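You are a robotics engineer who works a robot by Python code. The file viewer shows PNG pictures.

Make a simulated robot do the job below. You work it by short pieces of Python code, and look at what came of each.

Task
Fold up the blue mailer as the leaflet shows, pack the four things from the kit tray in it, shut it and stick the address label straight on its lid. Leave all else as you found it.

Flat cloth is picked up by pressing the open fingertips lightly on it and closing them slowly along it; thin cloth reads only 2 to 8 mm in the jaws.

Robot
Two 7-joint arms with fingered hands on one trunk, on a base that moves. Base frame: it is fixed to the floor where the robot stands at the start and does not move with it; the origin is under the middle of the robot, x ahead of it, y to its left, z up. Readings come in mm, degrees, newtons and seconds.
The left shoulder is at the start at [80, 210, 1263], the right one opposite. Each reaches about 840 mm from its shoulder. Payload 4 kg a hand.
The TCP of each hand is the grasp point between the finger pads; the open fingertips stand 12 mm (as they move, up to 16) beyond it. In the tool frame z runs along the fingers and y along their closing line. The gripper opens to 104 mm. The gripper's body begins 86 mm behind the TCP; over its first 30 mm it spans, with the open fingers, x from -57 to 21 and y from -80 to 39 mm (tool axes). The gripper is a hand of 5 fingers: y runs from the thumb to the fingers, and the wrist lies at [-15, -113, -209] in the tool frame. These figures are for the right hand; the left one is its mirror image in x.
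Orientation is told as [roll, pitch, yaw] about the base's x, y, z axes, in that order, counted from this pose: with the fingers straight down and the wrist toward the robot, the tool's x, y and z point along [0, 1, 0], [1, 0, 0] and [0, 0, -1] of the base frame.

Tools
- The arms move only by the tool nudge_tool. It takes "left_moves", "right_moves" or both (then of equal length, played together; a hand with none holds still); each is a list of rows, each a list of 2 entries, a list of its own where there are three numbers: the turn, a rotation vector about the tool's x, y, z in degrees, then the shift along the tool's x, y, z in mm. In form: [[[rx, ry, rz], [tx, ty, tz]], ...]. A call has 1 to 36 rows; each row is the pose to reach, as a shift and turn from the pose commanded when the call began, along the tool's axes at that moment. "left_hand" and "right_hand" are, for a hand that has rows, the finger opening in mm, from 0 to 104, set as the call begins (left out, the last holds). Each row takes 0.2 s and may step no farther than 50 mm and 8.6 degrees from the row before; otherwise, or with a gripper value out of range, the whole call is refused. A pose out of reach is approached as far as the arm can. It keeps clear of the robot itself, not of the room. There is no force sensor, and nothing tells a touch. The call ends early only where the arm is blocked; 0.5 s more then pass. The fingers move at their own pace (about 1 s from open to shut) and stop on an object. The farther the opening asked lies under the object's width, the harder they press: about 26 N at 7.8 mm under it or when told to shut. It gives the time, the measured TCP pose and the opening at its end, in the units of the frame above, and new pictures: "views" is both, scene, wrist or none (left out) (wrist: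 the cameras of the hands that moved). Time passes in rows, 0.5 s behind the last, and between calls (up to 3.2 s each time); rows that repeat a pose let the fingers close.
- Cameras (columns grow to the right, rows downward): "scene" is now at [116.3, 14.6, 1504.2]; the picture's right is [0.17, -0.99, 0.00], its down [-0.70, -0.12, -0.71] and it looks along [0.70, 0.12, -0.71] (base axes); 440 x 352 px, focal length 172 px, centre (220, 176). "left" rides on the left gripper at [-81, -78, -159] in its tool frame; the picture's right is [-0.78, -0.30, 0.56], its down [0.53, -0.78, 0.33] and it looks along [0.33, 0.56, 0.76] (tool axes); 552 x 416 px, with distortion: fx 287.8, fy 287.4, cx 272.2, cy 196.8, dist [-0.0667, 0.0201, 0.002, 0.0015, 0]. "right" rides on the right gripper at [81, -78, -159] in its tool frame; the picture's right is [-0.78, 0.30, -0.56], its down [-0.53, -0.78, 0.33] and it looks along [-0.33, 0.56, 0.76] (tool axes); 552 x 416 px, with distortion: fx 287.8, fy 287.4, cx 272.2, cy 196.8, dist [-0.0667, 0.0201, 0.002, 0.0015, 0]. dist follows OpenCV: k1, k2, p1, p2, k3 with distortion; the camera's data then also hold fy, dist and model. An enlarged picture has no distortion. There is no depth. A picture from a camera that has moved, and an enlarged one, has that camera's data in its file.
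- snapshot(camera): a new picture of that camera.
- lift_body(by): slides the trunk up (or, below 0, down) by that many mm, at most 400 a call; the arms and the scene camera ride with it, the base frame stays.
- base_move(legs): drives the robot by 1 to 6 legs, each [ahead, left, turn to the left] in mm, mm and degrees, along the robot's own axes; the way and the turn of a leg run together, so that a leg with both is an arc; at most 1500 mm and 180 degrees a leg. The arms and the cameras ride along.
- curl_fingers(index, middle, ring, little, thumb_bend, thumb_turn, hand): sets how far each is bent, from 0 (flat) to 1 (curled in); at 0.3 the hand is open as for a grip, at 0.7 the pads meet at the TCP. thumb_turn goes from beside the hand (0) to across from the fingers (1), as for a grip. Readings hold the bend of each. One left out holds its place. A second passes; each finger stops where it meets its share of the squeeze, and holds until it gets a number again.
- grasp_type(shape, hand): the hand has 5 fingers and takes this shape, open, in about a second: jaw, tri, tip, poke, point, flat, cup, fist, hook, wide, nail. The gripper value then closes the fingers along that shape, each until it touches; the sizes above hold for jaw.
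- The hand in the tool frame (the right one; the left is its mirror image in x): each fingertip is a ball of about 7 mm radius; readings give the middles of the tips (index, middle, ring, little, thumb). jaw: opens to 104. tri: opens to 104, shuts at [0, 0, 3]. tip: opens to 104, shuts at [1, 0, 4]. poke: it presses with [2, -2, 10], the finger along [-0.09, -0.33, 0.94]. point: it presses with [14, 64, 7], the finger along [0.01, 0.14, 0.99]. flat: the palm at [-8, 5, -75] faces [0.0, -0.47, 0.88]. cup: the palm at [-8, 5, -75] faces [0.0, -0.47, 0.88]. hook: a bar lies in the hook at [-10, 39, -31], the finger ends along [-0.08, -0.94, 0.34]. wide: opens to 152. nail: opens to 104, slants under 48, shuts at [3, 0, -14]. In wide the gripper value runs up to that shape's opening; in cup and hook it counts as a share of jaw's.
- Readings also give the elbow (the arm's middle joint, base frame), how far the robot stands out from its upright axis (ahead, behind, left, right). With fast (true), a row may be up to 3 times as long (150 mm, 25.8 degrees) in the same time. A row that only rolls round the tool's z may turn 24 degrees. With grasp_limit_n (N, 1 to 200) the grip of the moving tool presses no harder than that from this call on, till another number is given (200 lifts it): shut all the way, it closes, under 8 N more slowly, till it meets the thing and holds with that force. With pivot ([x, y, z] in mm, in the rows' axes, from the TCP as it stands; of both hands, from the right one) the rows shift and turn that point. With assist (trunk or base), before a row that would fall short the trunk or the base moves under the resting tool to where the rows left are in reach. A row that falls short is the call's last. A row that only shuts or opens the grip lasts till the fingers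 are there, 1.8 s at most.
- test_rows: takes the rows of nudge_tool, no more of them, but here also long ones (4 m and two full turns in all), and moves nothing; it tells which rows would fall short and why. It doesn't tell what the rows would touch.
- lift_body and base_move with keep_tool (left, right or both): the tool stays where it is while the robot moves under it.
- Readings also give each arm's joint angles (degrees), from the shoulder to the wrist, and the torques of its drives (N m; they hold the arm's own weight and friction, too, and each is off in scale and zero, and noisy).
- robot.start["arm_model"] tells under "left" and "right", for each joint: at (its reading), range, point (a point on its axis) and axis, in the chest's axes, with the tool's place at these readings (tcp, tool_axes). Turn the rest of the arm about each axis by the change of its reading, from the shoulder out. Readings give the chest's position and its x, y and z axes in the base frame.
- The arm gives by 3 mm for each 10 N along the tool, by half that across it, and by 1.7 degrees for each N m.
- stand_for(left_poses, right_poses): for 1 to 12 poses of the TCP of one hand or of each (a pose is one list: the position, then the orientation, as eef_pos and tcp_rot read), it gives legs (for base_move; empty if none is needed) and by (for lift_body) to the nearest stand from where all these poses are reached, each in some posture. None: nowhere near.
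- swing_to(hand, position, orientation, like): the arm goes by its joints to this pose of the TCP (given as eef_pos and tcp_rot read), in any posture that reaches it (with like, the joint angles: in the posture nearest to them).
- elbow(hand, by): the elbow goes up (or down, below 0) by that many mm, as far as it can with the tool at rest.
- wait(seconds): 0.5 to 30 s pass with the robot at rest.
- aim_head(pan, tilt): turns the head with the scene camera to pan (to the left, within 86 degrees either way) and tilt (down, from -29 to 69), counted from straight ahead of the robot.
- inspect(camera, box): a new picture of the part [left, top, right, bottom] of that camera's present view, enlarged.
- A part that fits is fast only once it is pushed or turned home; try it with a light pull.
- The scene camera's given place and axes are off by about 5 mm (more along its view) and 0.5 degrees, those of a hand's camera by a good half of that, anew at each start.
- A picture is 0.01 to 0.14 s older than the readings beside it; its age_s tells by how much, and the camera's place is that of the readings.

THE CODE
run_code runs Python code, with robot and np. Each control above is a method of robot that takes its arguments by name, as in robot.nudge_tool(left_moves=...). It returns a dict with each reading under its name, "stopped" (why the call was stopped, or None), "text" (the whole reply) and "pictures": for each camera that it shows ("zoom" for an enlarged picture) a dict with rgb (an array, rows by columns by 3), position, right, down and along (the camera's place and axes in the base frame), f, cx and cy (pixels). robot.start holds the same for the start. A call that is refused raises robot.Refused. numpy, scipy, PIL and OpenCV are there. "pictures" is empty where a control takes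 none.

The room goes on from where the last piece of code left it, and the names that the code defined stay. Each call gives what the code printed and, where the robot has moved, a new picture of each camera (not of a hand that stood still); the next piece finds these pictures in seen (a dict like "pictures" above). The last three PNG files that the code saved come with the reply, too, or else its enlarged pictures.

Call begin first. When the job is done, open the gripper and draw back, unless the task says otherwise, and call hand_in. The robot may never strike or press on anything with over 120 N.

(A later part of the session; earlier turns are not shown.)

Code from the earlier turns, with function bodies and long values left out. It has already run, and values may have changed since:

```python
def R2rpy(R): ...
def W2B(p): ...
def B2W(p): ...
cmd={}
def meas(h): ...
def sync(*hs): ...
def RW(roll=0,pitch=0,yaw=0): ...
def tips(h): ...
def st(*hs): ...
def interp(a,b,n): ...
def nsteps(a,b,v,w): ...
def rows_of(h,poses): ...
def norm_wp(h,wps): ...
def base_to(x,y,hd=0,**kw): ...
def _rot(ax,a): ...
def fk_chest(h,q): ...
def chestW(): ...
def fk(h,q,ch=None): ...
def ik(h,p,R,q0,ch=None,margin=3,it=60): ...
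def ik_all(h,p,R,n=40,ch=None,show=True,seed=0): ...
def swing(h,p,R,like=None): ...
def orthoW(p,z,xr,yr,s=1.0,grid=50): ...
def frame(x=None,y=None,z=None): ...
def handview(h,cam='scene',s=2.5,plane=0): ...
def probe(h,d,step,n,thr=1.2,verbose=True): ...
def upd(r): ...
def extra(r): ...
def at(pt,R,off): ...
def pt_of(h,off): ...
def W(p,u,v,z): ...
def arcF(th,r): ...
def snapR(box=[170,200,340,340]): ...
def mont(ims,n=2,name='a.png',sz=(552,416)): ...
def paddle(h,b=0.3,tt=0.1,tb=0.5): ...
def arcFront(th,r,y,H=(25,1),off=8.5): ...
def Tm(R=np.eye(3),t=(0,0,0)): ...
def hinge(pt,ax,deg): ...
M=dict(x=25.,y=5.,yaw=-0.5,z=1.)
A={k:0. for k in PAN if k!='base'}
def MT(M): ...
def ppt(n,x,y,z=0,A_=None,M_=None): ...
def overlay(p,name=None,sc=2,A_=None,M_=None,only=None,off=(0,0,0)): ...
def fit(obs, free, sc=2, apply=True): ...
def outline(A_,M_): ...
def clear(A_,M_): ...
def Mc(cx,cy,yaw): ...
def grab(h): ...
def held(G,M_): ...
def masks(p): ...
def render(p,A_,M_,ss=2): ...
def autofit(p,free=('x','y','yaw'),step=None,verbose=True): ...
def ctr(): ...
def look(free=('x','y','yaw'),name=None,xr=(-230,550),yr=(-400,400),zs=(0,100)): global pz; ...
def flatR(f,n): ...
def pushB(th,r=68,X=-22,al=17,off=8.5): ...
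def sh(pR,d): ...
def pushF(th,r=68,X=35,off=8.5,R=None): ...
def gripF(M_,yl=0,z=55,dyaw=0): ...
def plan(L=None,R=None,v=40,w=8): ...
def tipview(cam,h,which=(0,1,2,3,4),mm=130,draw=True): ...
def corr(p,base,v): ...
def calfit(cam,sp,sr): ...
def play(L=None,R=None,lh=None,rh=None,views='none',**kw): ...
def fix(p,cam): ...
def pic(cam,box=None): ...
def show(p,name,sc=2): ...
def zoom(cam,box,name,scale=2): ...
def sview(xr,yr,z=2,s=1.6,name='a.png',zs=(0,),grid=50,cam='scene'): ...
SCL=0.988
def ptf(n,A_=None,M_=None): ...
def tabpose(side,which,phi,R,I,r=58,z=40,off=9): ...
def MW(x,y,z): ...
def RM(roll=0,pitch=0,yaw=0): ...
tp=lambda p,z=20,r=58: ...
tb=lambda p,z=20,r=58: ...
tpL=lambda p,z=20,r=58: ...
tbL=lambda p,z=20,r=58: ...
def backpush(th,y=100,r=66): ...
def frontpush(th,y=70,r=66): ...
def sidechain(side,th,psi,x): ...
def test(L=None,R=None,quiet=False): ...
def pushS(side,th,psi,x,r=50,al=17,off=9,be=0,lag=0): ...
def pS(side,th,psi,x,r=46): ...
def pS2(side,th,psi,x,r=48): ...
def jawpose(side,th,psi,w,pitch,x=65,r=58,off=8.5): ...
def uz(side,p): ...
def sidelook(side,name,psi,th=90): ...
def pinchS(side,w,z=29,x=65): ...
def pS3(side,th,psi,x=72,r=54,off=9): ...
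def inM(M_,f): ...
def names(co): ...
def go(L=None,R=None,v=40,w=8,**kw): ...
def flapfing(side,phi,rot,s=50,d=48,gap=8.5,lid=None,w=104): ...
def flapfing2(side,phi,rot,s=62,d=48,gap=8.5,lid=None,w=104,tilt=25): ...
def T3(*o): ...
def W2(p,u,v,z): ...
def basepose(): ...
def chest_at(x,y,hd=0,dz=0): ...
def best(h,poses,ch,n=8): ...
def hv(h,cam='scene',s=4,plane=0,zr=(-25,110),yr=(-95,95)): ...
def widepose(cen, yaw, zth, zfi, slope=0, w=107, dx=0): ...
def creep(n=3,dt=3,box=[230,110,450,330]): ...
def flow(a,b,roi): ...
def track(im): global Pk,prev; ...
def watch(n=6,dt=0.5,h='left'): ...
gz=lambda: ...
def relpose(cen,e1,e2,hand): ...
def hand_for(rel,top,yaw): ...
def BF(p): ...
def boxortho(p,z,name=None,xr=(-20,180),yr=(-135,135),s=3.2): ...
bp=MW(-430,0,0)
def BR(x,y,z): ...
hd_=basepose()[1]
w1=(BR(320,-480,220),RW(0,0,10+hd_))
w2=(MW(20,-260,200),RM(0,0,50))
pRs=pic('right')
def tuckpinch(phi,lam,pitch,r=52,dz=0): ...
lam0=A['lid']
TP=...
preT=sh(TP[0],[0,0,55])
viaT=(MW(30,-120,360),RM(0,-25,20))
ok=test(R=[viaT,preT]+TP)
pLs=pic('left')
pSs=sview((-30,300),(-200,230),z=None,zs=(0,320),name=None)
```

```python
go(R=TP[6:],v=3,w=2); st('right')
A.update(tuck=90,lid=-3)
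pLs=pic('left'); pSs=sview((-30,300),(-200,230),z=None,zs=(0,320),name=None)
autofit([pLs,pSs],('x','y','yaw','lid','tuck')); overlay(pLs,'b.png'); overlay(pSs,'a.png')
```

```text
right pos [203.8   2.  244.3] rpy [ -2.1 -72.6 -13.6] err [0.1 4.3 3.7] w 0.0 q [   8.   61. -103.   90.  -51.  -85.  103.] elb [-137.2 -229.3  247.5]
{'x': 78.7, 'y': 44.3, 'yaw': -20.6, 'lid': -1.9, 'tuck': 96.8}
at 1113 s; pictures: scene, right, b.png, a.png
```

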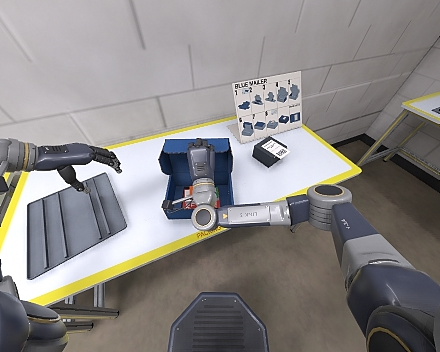

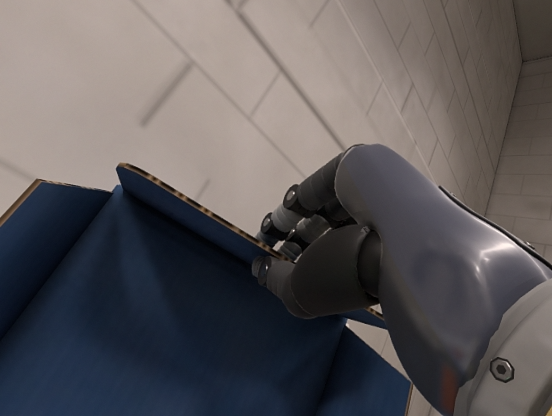

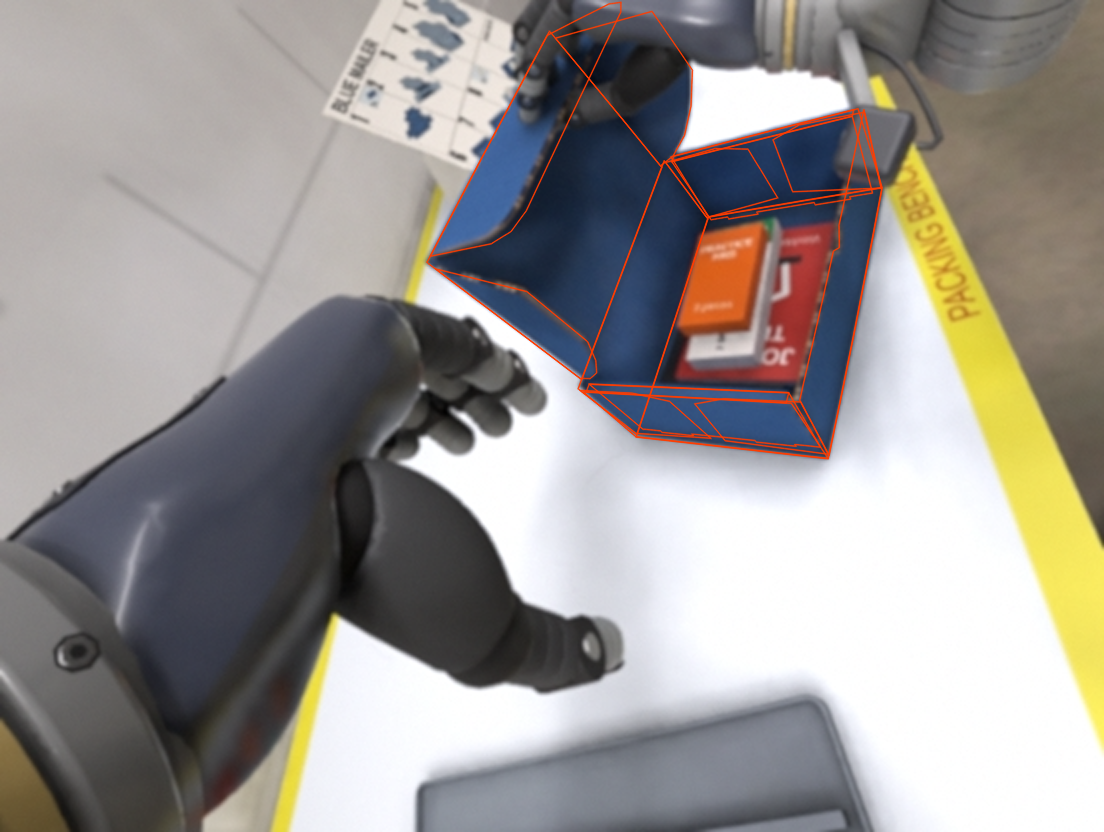

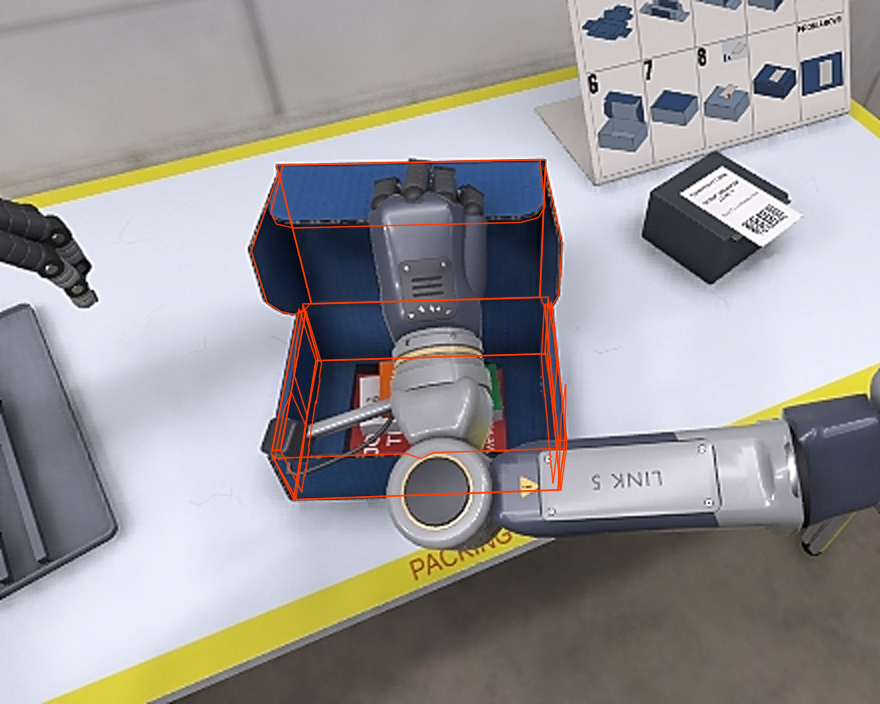

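```python
back=[tuckpinch(80,0,-66),tuckpinch(68,3,-61),tuckpinch(57,6,-56)]
go(R=back,v=4,w=3)
go(R=[None]*3,rh=40)
p_,R_=cmd['right']
go(R=[(p_-R_[:,2]*60,R_)],v=10); st('right')
go(R=[(MW(10,-150,320),RM(0,-45,25)),(MW(20,-270,240),RM(0,-20,55))],v=25)
A.update(tuck=55,lid=6)
pLs=pic('left'); pRs=pic('right'); pSs=sview((-30,300),(-200,230),z=None,zs=(0,320),name=None)
autofit([pLs,pRs,pSs],('x','y','yaw','lid','tuck')); overlay(pLs,'b.png'); overlay(pSs,'a.png'); st()
```

```text
right pos [140.3  22.9 303.7] rpy [ -0.3 -56.1 -20.1] err [0.6 1.5 0.7] w 40.2 q [   0.   65.  -86.  109.  -29. -102.   78.] elb [-115.  -203.   261.6]
{'x': 82.0, 'y': 47.1, 'yaw': -23.2, 'lid': 4.7, 'tuck': 57.3}
left pos [170.2 275.3 250.8] rpy [ -0.2  -9.8 -70.6] err [ 0.1 -1.9  0.8] w 77.0 q [  74.   55.  -41.  104.   88. -101.  -32.] elb [-42.7 500.7 207.7]
right pos [   4.6 -214.7  239.2] rpy [ -0.  -19.9  34.2] err [ 2.   0.8 -0.8] w 40.2 q [ 63.  50. -49. 106.  88. -85. -33.] elb [-354.5 -300.   190.1]
at 1124 s; pictures: scene, right, b.png, a.png
```

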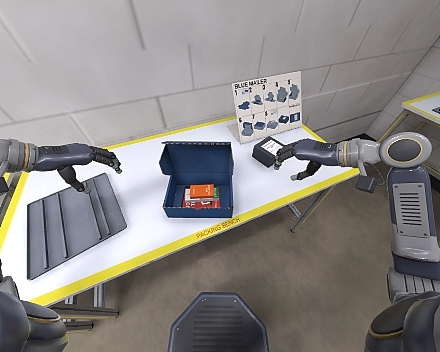

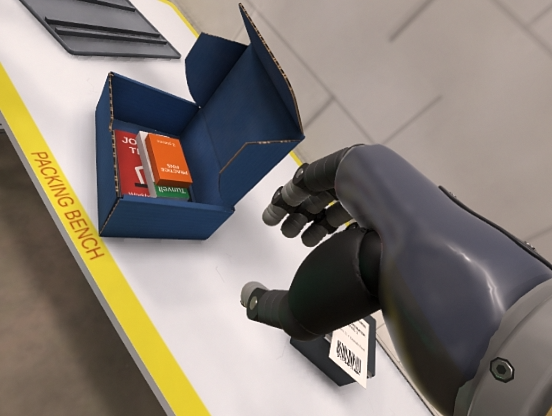

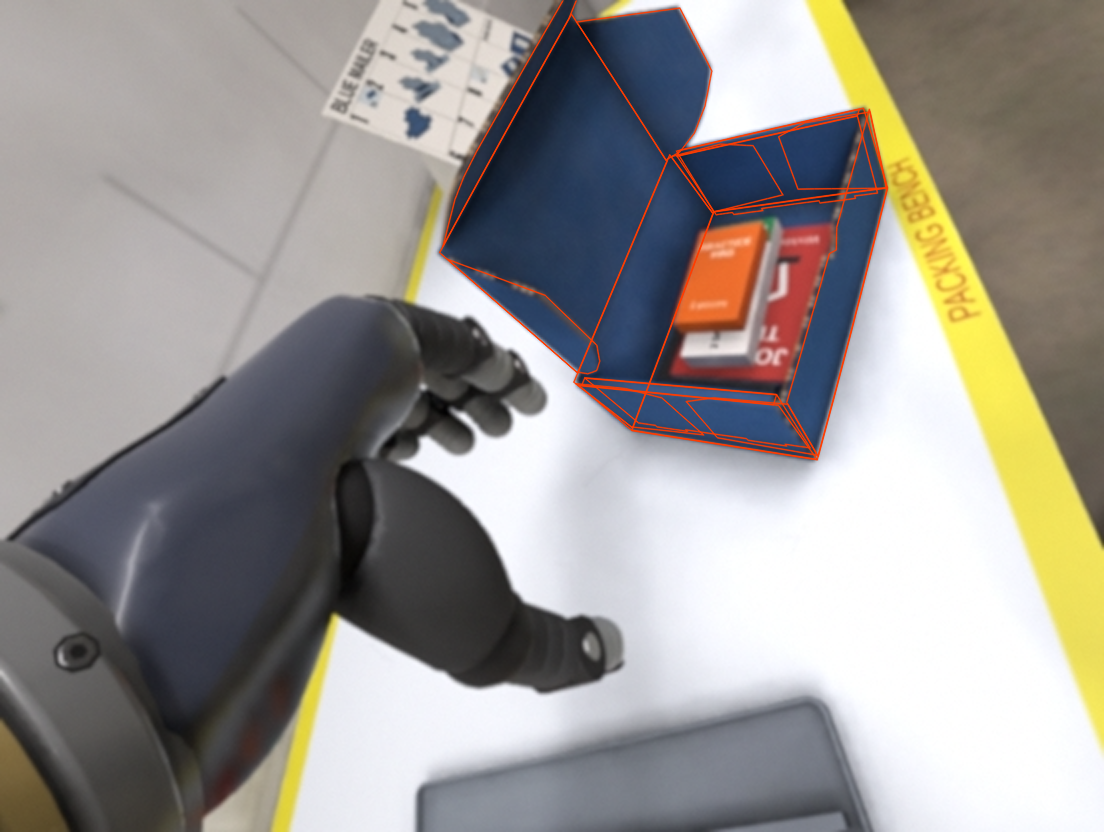

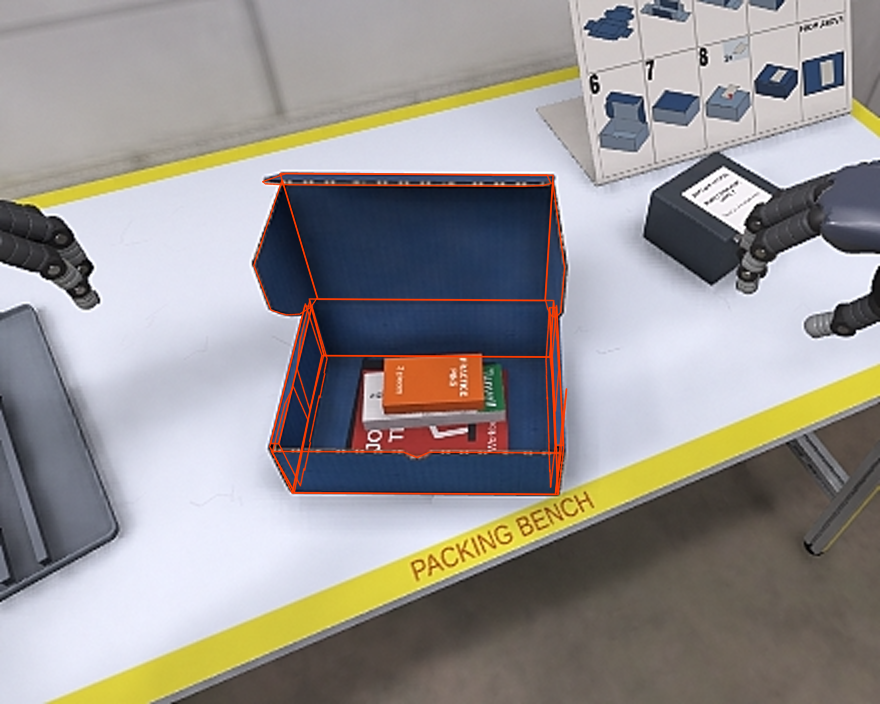

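```python
def lidframe(al,M_=None):
    A_=dict(A,lid=180-A['B']-al); o=ppt('lid',246,0,0,A_,M_)
    es=ppt('lid',247,0,0,A_,M_)-o; ey=ppt('lid',246,1,0,A_,M_)-o; en=ppt('lid',246,0,1,A_,M_)-o
    return o,es/np.linalg.norm(es),en/np.linalg.norm(en),ey/np.linalg.norm(ey)
WV=53
def vpose(side,al,yout=0,back=0,yt=116):
    sg=1 if side=='L' else -1
    o,es,en,ey=lidframe(al); P=lambda s,n,y:o+s*es+n*en+sg*y*ey
    th=P(100,42-back,yt+yout); ix=P(135,-8.3-back,yt-28+yout)
    c=ix-th; c/=np.linalg.norm(c); dn=-0.82*es-0.57*en; dn-=c*(dn@c); dn/=np.linalg.norm(dn)
    a=np.arctan2(6,WV+14); yv=c*np.cos(a)+dn*np.sin(a); dv=dn*np.cos(a)-c*np.sin(a)
    R=frame(x=dv*sg,y=yv)
    return at(th,R,[0,-(WV/2+7),3.3])
WB=57
def bpose(al,phi,r=48,lift=0,y=0):
    # right thumb on the tuck's outer face, fingertips on the lid (or 'lift' above it)
    o,es,en,ey=lidframe(al); f=np.radians(phi); dt=es*np.cos(f)+en*np.sin(f); no=es*np.sin(f)-en*np.cos(f)
    th=o+155*es+r*dt+9.3*no+y*ey; L=WB+14.5
    dn_=(-8.3-lift)-((th-o)@en); ds=-np.sqrt(max(L*L-dn_*dn_,1)); c=(ds*es+dn_*en)/L
    R=frame(x=ey,y=c)
    return at(th,R,[0,-(WB/2+7),3.3])
al0=180-A['B']-A['lid']; print(al0)
stopP=lambda gap=0,z=66:(MW(166+8+1.3+gap,0,z),RM(0,0,-90-2))
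for hdo,bx_,by_,dz_ in [(0,-425,0,0),(-8,-425,0,0),(-8,-425,-20,0),(-5,-420,-10,-30)]:
    bp=MW(bx_,by_,0); ch=chest_at(bp[0],bp[1],M['yaw']+hdo,dz_); print(hdo,bx_,by_,dz_)
    print(' L',best('left',[vpose('L',al0,50,6),vpose('L',40),stopP()],ch))
    print(' R',best('right',[vpose('R',al0,50,6),vpose('R',40),bpose(38,57),bpose(30,103),bpose(22,103)],ch))
for a_ in [(38,57),(35,75),(32,90),(30,103),(22,103)]: print(a_,BF(bpose(*a_)[0]),R2rpy(bpose(*a_)[1]))
```

```text
89.80763766602747
0 -425 0 0
 L [(27, [34, 58, -51, 32, 137, -88, -40]), (25, [46, 42, -62, 56, 139, -87, -90]), (31, [4, 68, -56, 33, 85, -76, -74])]
 R [(25, [31, 55, -38, 32, 125, -90, -38]), (25, [47, 42, -62, 56, 139, -87, -90]), (18, [-87, 106, 104, 106, -87, -38, -24]), (27, [12, 25, -67, 113, -27, -88, 53]), (34, [59, -32, -85, 112, -56, -41, 23])]
-8 -425 0 0
 L [(28, [48, 53, -51, 42, 134, -87, -37]), (26, [61, 37, -61, 62, 134, -89, -87]), (40, [22, 79, -98, 47, 124, -61, -72])]
 R [(14, [16, 63, -37, 16, 128, -93, -44]), (27, [30, 45, -55, 47, -42, 88, 89]), (17, [-90, 102, 102, 99, -87, -42, -21]), (29, [1, 31, -64, 107, -22, -86, 55]), (39, [7, 20, -72, 106, -38, -76, 59])]
-8 -425 -20 0
 L [(25, [49, 55, -51, 39, 134, -90, -37]), (23, [62, 38, -60, 60, 135, -92, -87]), (41, [25, 79, -98, 48, 123, -62, -73])]
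 R [(19, [15, 61, -37, 21, 127, -90, -42]), (27, [25, 41, -46, 49, 131, -88, -89]), (10, [-3, 61, -63, 96, 24, -105, 64]), (27, [-4, 33, -63, 104, -22, -88, 58]), (36, [0, 23, -68, 103, -38, -79, 62])]
-5 -420 -10 -30
 L [(28, [45, 55, -49, 44, 133, -87, -32]), (28, [58, 39, -61, 65, 136, -87, -83]), (39, [20, 85, -103, 48, -49, 61, 108])]
 R [(27, [24, 58, -38, 34, 126, -88, -34]), (28, [34, 39, -45, 58, 129, -87, -82]), (15, [-92, 102, 95, 101, -91, -47, -17]), (20, [0, 36, -64, 110, -20, -95, 56]), (32, [4, 23, -68, 111, -37, -83, 57])]
(38, 57) [ 31.1   0.  176.8] [  0.    0.5 -23.2]
(35, 75) [ 30.4   0.  161. ] [  0.  -12.  -23.2]
(32, 90) [ 33.6   0.  146.8] [  0.  -19.9 -23.2]
(30, 103) [ 40.3   0.  136.5] [  0.  -23.1 -23.2]
(22, 103) [ 34.4   0.  118.5] [  0.  -31.1 -23.2]
at 1124 s; pictures: none, as the robot has not moved
```

```python
bp=MW(-415,0,0); base_to(bp[0],bp[1],hd=M['yaw'],keep_tool='both')
pLs=pic('left'); pRs=pic('right'); pSs=sview((-30,300),(-200,230),z=None,zs=(0,320),name=None)
autofit([pLs,pRs,pSs],('x','y','yaw','lid','tuck')); al0=180-A['B']-A['lid']
LA=[sh(vpose('L',al0,75,8),MW(-70,0,30)-MW(0,0,0)),vpose('L',al0,60,8),vpose('L',al0,0,6),vpose('L',65),vpose('L',40),vpose('L',40,60)]
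RA=[sh(vpose('R',al0,75,8),MW(-70,0,30)-MW(0,0,0)),vpose('R',al0,60,8),vpose('R',al0,0,6),vpose('R',65),vpose('R',40),vpose('R',40,60)]
ok=test(L=LA,R=RA)
if ok:
    go(L=LA[:2],R=RA[:2],v=20,lh=WV,rh=WV); st()
    print(BF(tips('left')),BF(tips('right')))
    look(free=('x','y','yaw'),name='a.png',xr=(-30,300),yr=(-300,330),zs=(0,320))
```

```text
base [-300.7  212.2] -23.500000000000004 None
{'x': 80.4, 'y': 47.0, 'yaw': -23.5, 'lid': 4.3, 'tuck': 57.7}
every row is in reach
left pos [297.1 135.7 202.6] rpy [-74.7 -26.2 -50.9] err [3.9 1.1 1.7] w 52.3 q [ 32.  53. -33.  36. 120. -92. -35.] elb [ 81.4 419.5 196.4]
right pos [ 162.1 -167.9  204. ] rpy [ 74.7 -26.2   3.8] err [0.4 0.5 3.1] w 53.1 q [ 35.  53. -39.  38. 125. -90. -35.] elb [-197.9 -217.1  200.5]
[[185.7 149.7 222. ]
 [195.3 150.  207.7]
 [204.  154.9 195.2]
 [217.6 165.5 183.4]
 [135.5 179.  187. ]] [[ 183.2 -146.4  223.5]
 [ 191.9 -147.5  208.9]
 [ 200.7 -150.8  196.3]
 [ 215.  -162.5  185.7]
 [ 131.7 -176.3  187.9]]
{'x': 82.1, 'y': 47.1, 'yaw': -23.3}
at 1131 s; pictures: scene, right, left, a.png
```

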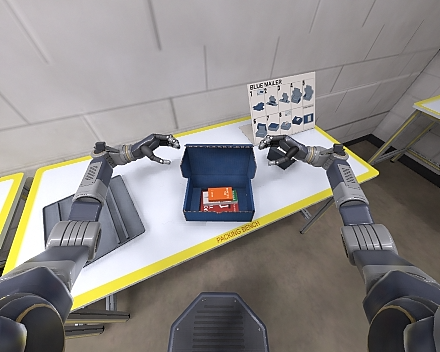

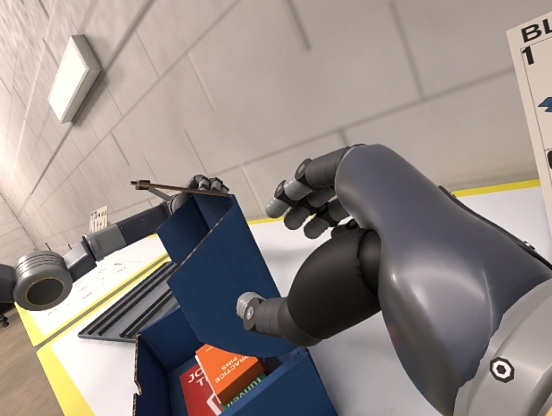

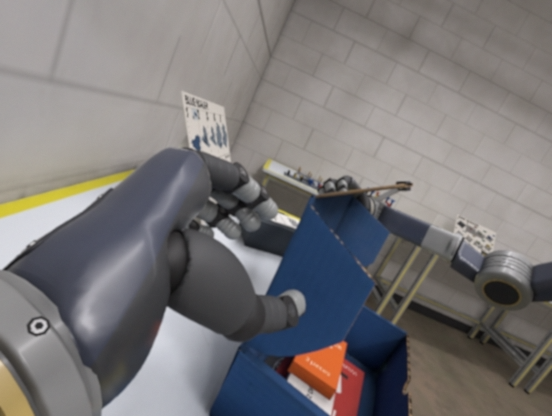

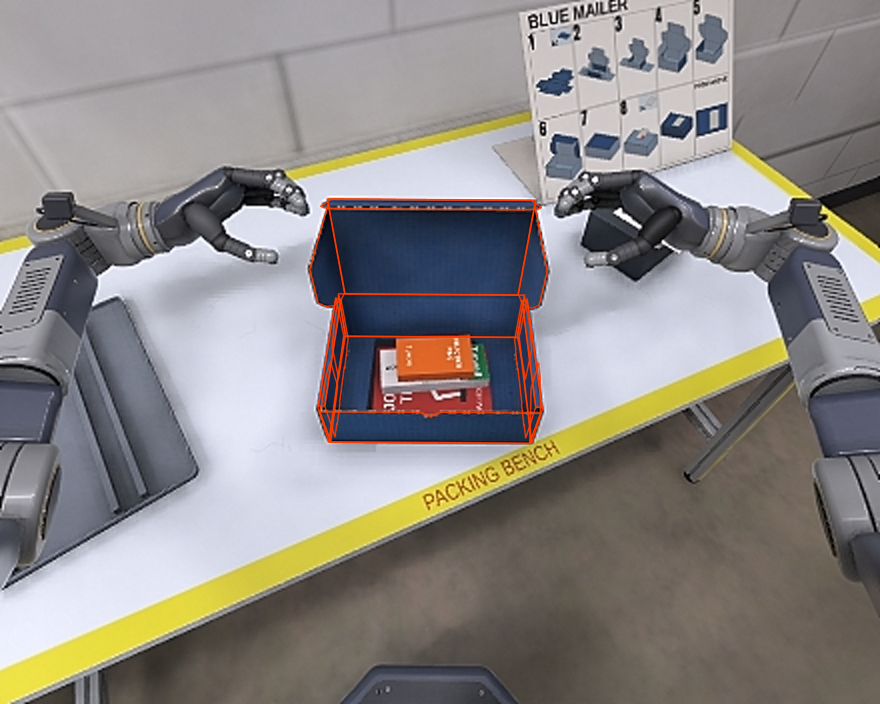

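```python
M.update(x=81.3,y=47.0,yaw=-23.4)
go(L=[vpose('L',al0,20,7),vpose('L',al0,0,5)],R=[vpose('R',al0,20,7),vpose('R',al0,0,5)],v=5); st()
print(BF(tips('left'))[[0,4]],BF(tips('right'))[[0,4]])
A.update(dL=95,dR=95)
pLs=pic('left'); pRs=pic('right'); pSs=sview((60,260),(-130,170),z=None,zs=(0,300),name=None)
autofit([pLs,pRs,pSs],('x','y','yaw','lid','dL','dR')); show(pSs,'a.png'); overlay(pLs,'b.png'); overlay(pRs,'c.png')
```

```text
left pos [269.2  82.3 201.1] rpy [-74.7 -26.1 -51.1] err [1.8 1.3 0.2] w 53.6 q [ 29.  48. -34.  45. 120. -84. -32.] elb [ 67.5 405.7 183.5]
right pos [ 183.6 -112.7  200.1] rpy [ 74.8 -26.2   4. ] err [-0.4 -0.7 -0.8] w 53.8 q [ 32.  49. -41.  46. 124. -82. -33.] elb [-197.4 -197.4  187.2]
[[180.6  88.9 220.5]
 [129.3 119.5 185. ]] [[ 179.9  -87.8  219.6]
 [ 128.5 -117.8  184. ]]
{'x': 81.4, 'y': 48.5, 'yaw': -24.1, 'lid': 4.3, 'dL': 95.1, 'dR': 96.5}
at 1134 s; pictures: scene, right, left, a.png, b.png, c.png
```

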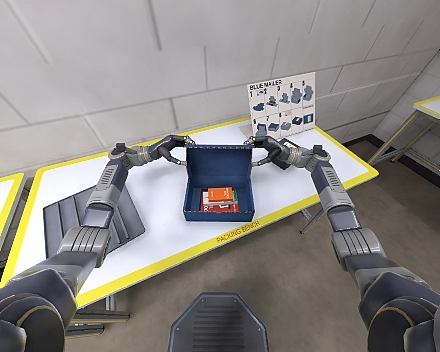

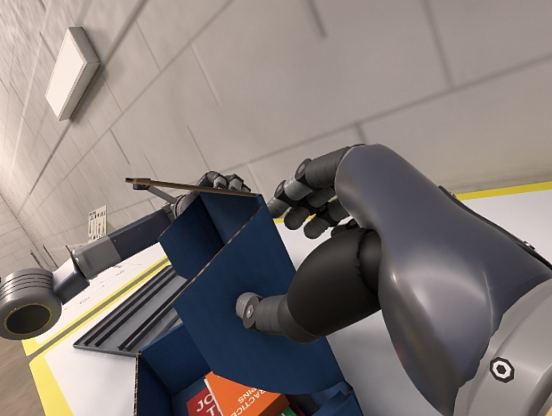

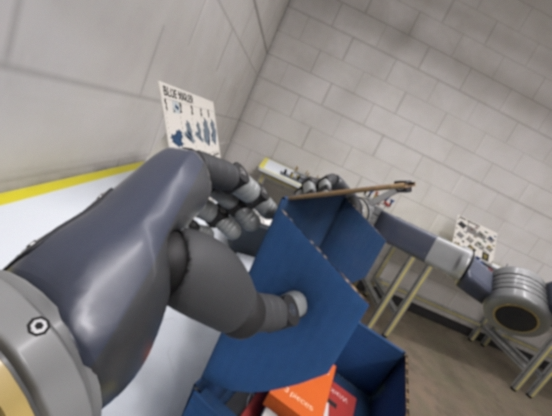

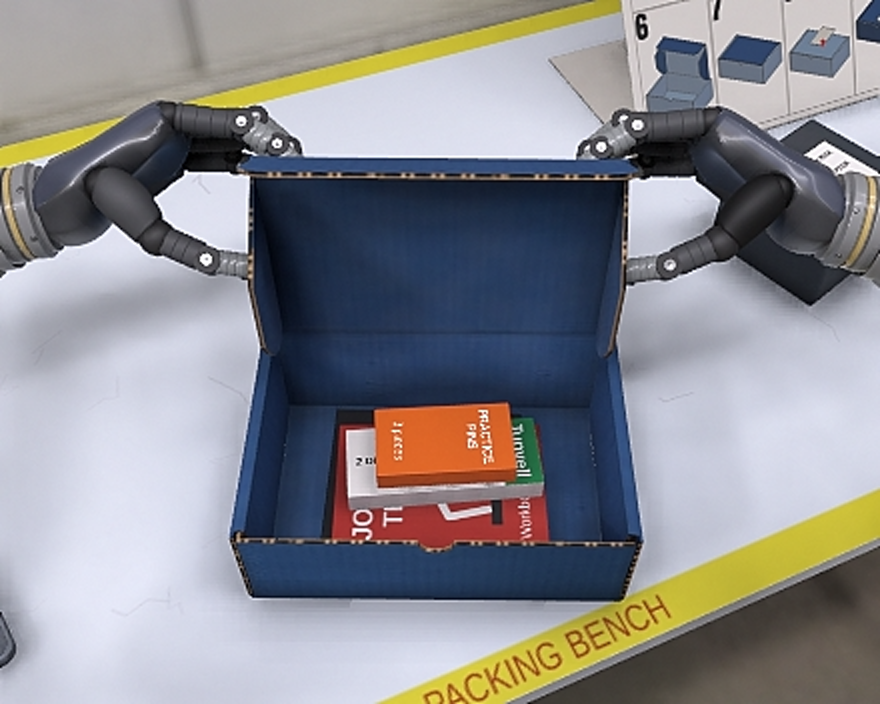

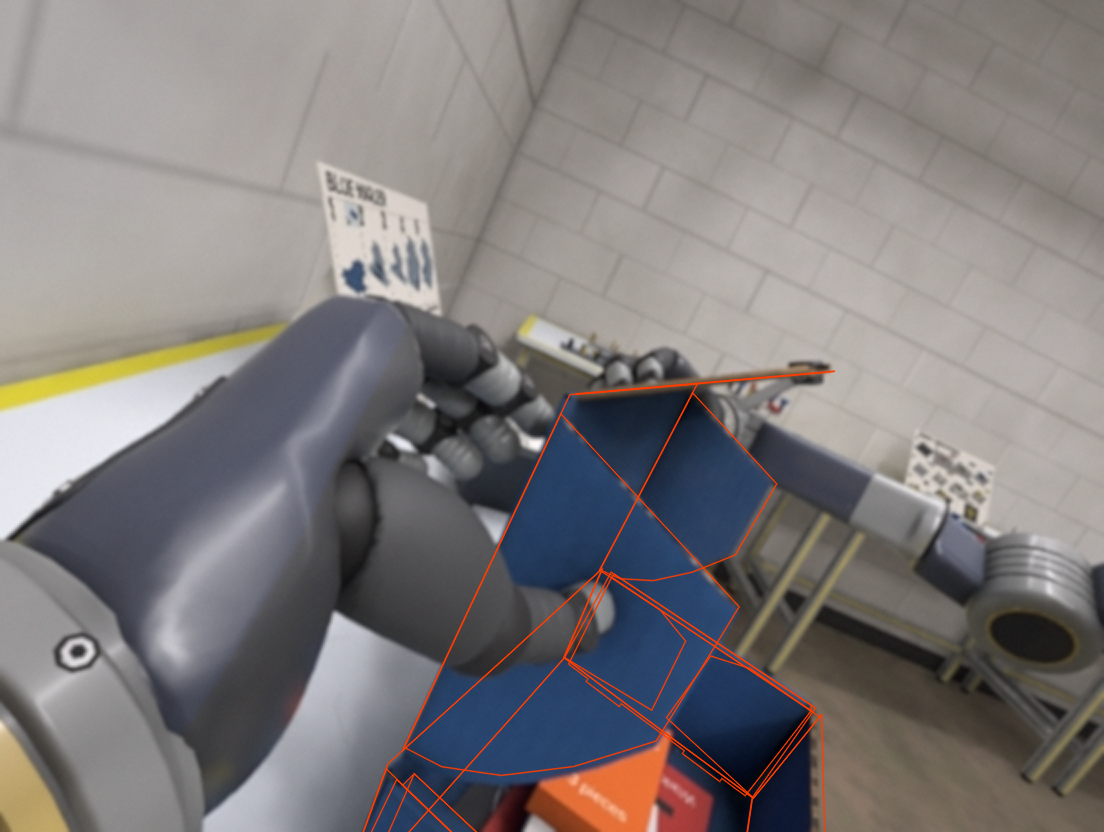

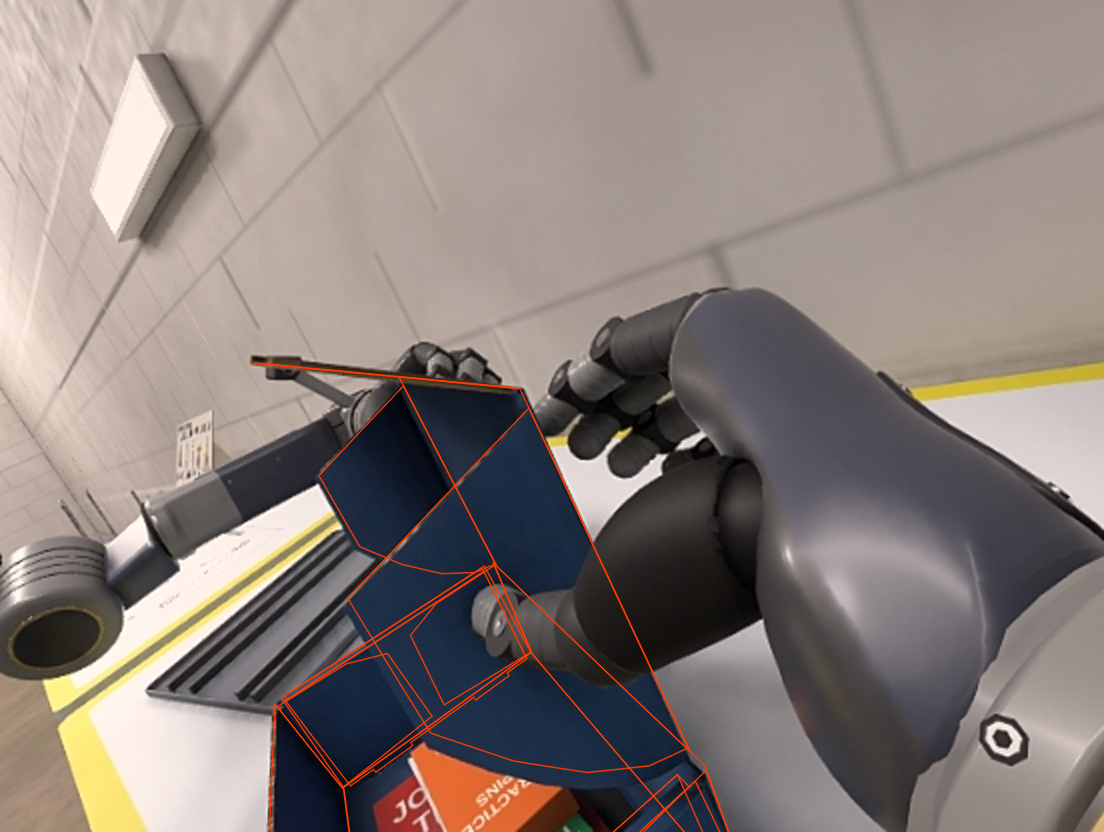

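```python
Mfit=dict(M); M.update(x=81.3,y=47.3,yaw=-23.6); Marc=dict(M)
als=[85,80,75,70,65,60]
go(L=[vpose('L',a_,0,0,115) for a_ in als],R=[vpose('R',a_,0,0,115) for a_ in als],v=4,w=2); st()
A['lid']=180-A['B']-61
def fitall(free,name='a.png'):
    global pLs,pRs,pSs
    pLs=pic('left'); pRs=pic('right'); c=MW(70,0,0); pSs=sview((c[0]-130,c[0]+130),(c[1]-150,c[1]+150),z=None,zs=(0,260),name=None)
    autofit([pLs,pRs,pSs],free); print('alpha',round(180-A['B']-A['lid'],1))
    if name: overlay(pSs,name)
fitall(('x','y','yaw','lid','dL','dR')); show(pLs,'b.png'); show(pRs,'c.png')
```

```text
left pos [211.4 105.6 179.8] rpy [-52.6 -51.5 -65.3] err [0.5 1.3 1.5] w 53.2 q [ 35.  36. -33.  59. 118. -89. -59.] elb [ 17.4 414.7 142.8]
right pos [127.4 -86.3 179.5] rpy [ 53.1 -51.5  17.7] err [-0.1  0.2  1.2] w 53.5 q [ 38.  37. -39.  60. 122. -87. -60.] elb [-241.2 -167.3  144.4]
{'x': 81.5, 'y': 47.9, 'yaw': -24.2, 'lid': 32.9, 'dL': 104.2, 'dR': 99.7}
alpha 61.6
at 1139 s; pictures: scene, right, left, a.png, b.png, c.png
```

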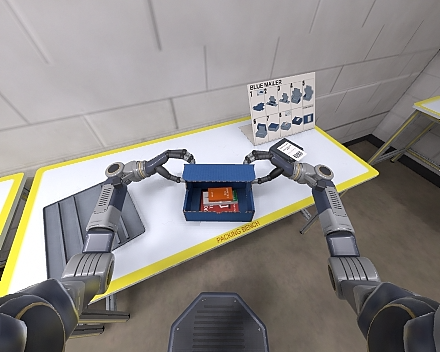

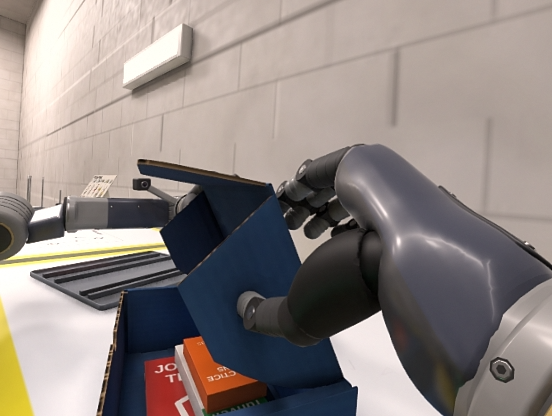

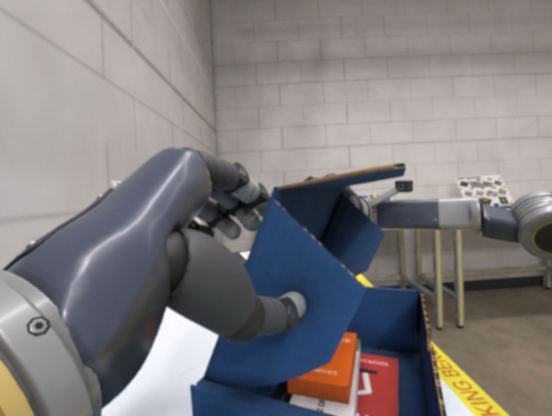

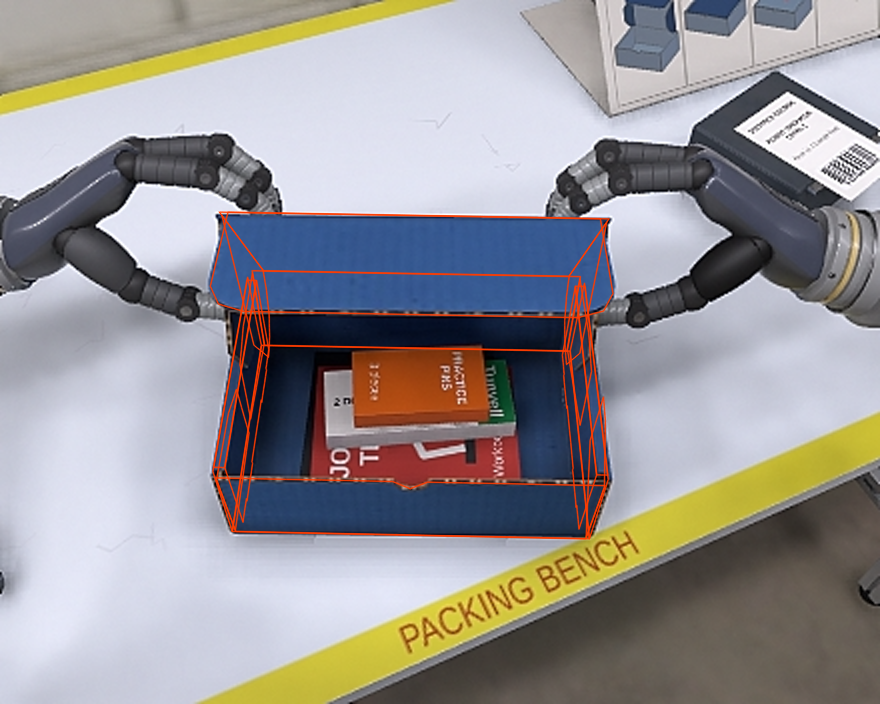

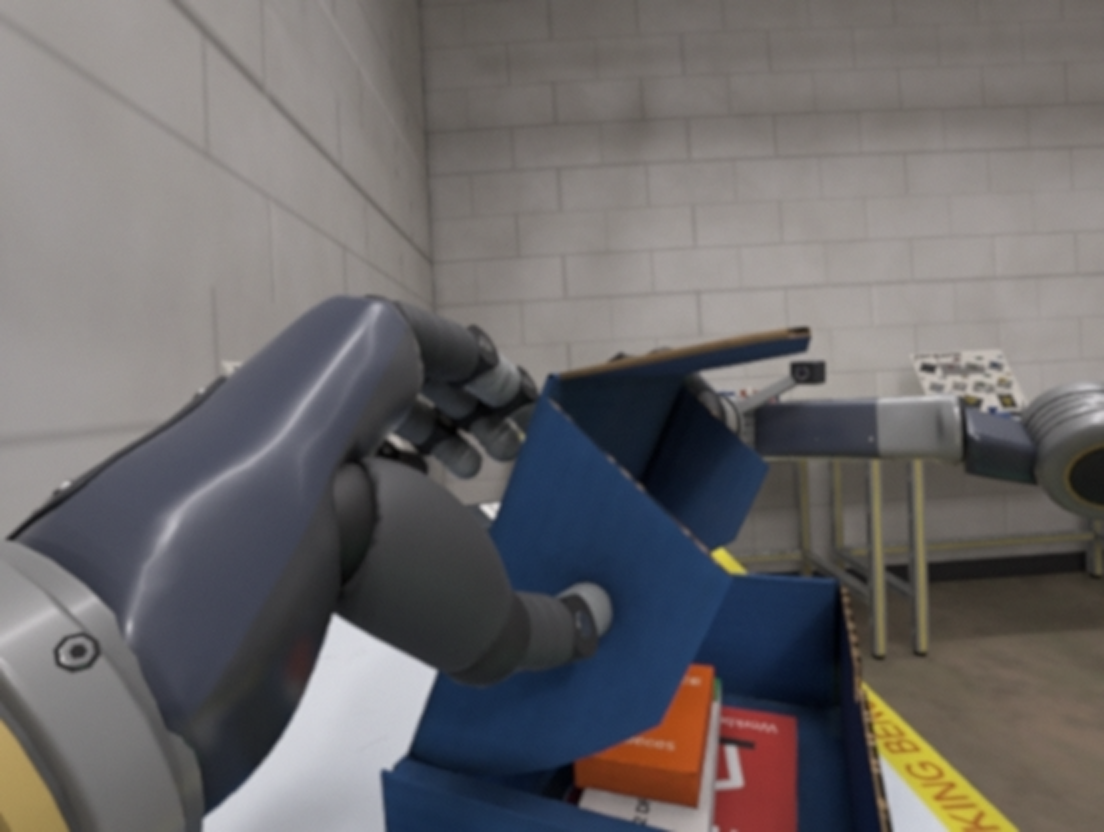

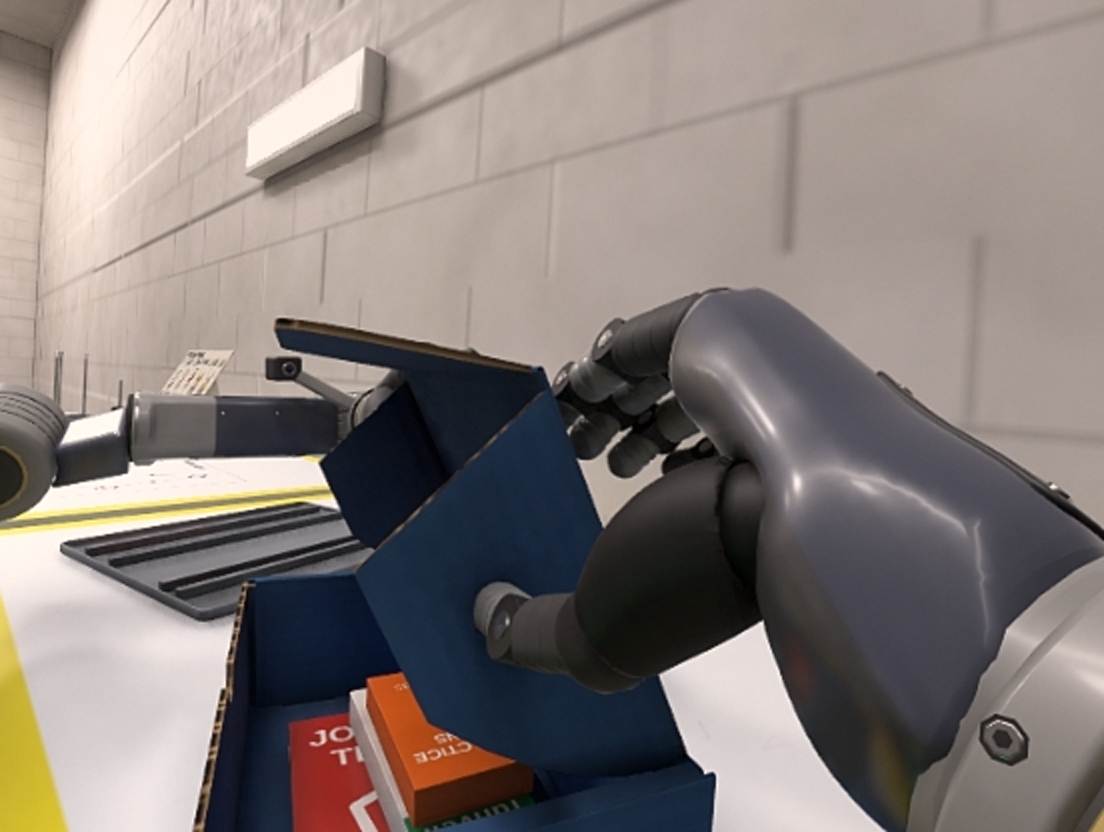

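```python
M.update(Marc)
als=[55,50,45,40,36]
assert test(L=[vpose('L',a_,0,0,116) for a_ in als],R=[vpose('R',a_,0,0,116) for a_ in als])
go(L=[vpose('L',a_,0,0,116) for a_ in als],R=[vpose('R',a_,0,0,116) for a_ in als],v=4,w=2); st()
A.update(lid=180-A['B']-38,dL=95,dR=95)
fitall(('x','y','yaw','lid','B','tuck')); overlay(pLs,'b.png'); overlay(pRs,'c.png')
```

```text
every row is in reach
left pos [182.4 119.3 142.5] rpy [-13.5 -64.6 -99.3] err [0.2 1.4 0.8] w 53.2 q [ 36.  31. -30.  60. 117. -97. -86.] elb [-11.6 412.  125.7]
right pos [ 97.4 -74.8 144.1] rpy [ 13.9 -64.7  51.6] err [-0.6 -0.1  2.4] w 54.0 q [ 39.  31. -37.  61. 120. -95. -87.] elb [-257.6 -142.8  129. ]
{'x': 81.7, 'y': 47.7, 'yaw': -23.6, 'lid': 49.9, 'B': 91.3, 'tuck': 58.1}
alpha 38.9
at 1142 s; pictures: scene, right, left, a.png, b.png, c.png
```

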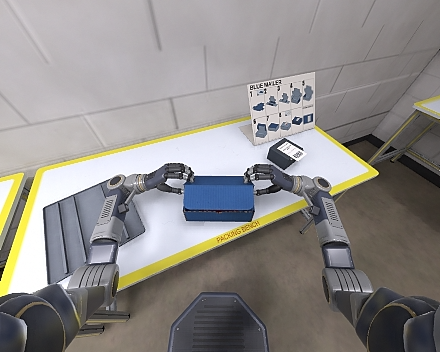

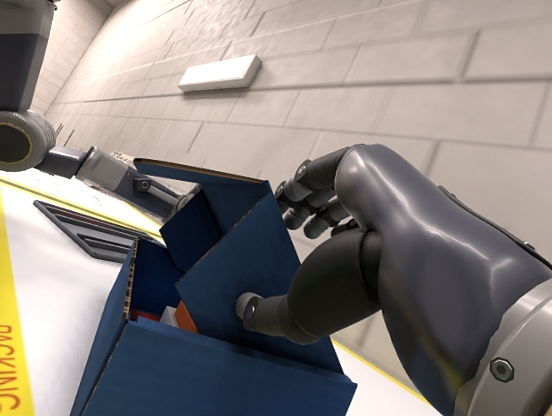

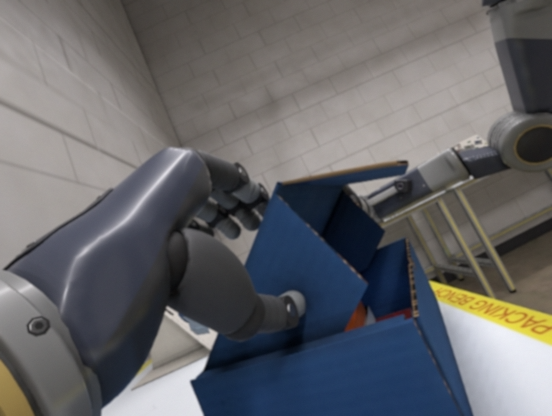

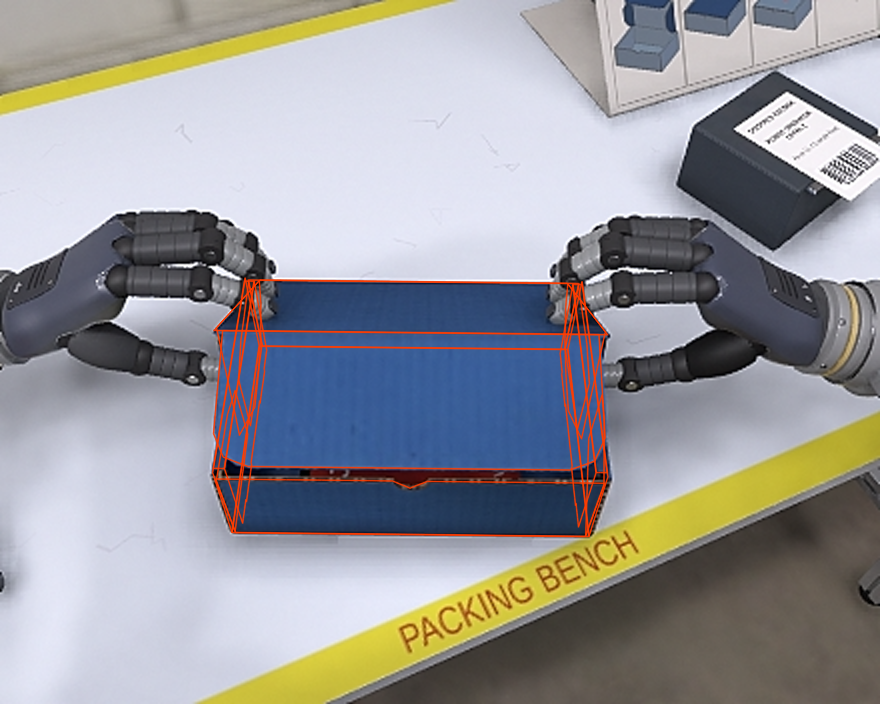

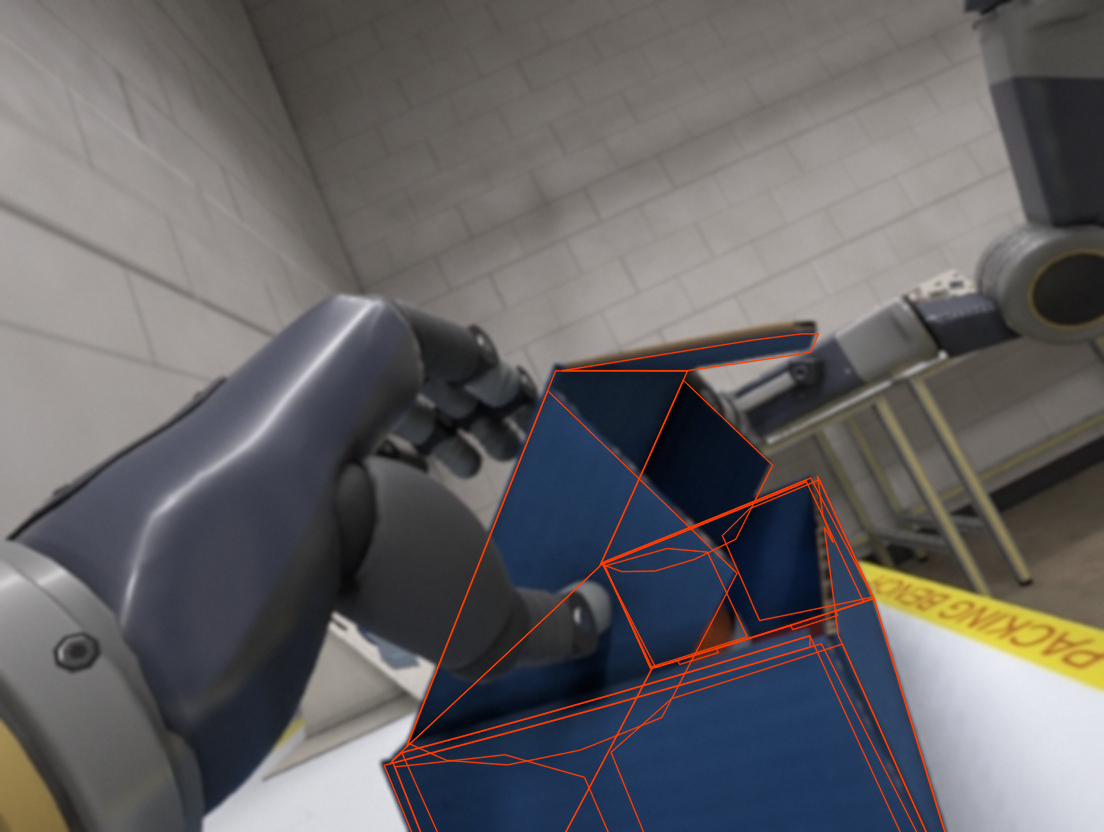

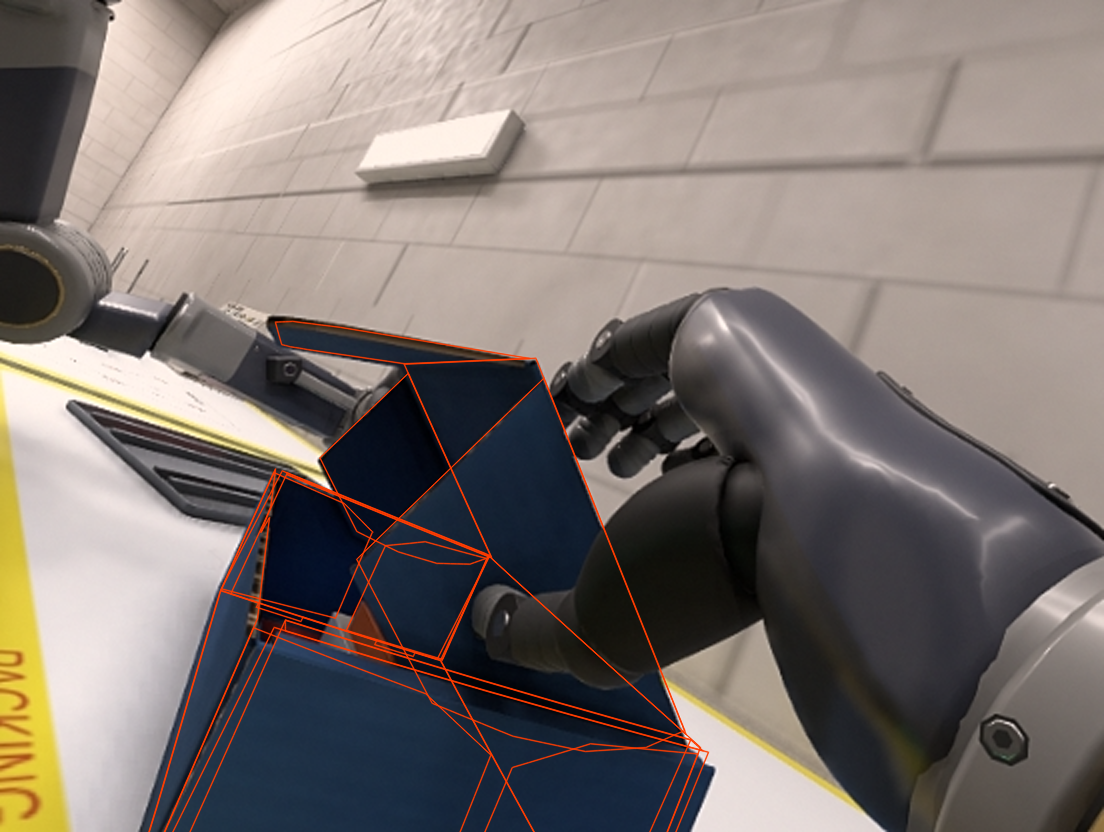

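```python
eyb=MW(0,1,0)-MW(0,0,0); exb=MW(1,0,0)-MW(0,0,0); ez=np.array([0,0,1.])
nout=np.sin(np.radians(38))*exb+np.cos(np.radians(38))*ez
go(L=[sh(cmd['left'],eyb*6-nout*4)],R=[sh(cmd['right'],-eyb*6-nout*4)],v=2)
go(R=[sh(cmd['right'],-eyb*2+nout*12)],v=2)
go(R=[sh(cmd['right'],-eyb*50+nout*20)],v=10)
wR=(MW(20,-250,190),RM(0,-25,60)); assert test(R=[sh(cmd['right'],-eyb*30+ez*30),wR])
go(R=[sh(cmd['right'],-eyb*30+ez*30),wR],v=25); st()
A.update(dL=89,dR=89)
fitall(('x','y','yaw','lid','B','tuck')); overlay(pLs,'b.png'); overlay(pRs,'c.png')
```

```text
every row is in reach
left pos [183.2 124.6 139.3] rpy [-13.6 -64.7 -99.2] err [0.9 0.1 0.8] w 52.4 q [ 36.  30. -30.  59. 117. -98. -86.] elb [-13.1 413.4 124. ]
right pos [  -1.7 -188.6  188.9] rpy [ -0.1 -25.5  36.2] err [-1.7  0.8 -1.1] w 53.6 q [ 71.  35. -42. 102.  89. -95. -52.] elb [-334.2 -172.4  137.8]
{'x': 80.9, 'y': 47.9, 'yaw': -23.9, 'lid': 49.9, 'B': 92.2, 'tuck': 58.4}
alpha 37.9
at 1150 s; pictures: scene, right, left, a.png, b.png, c.png
```

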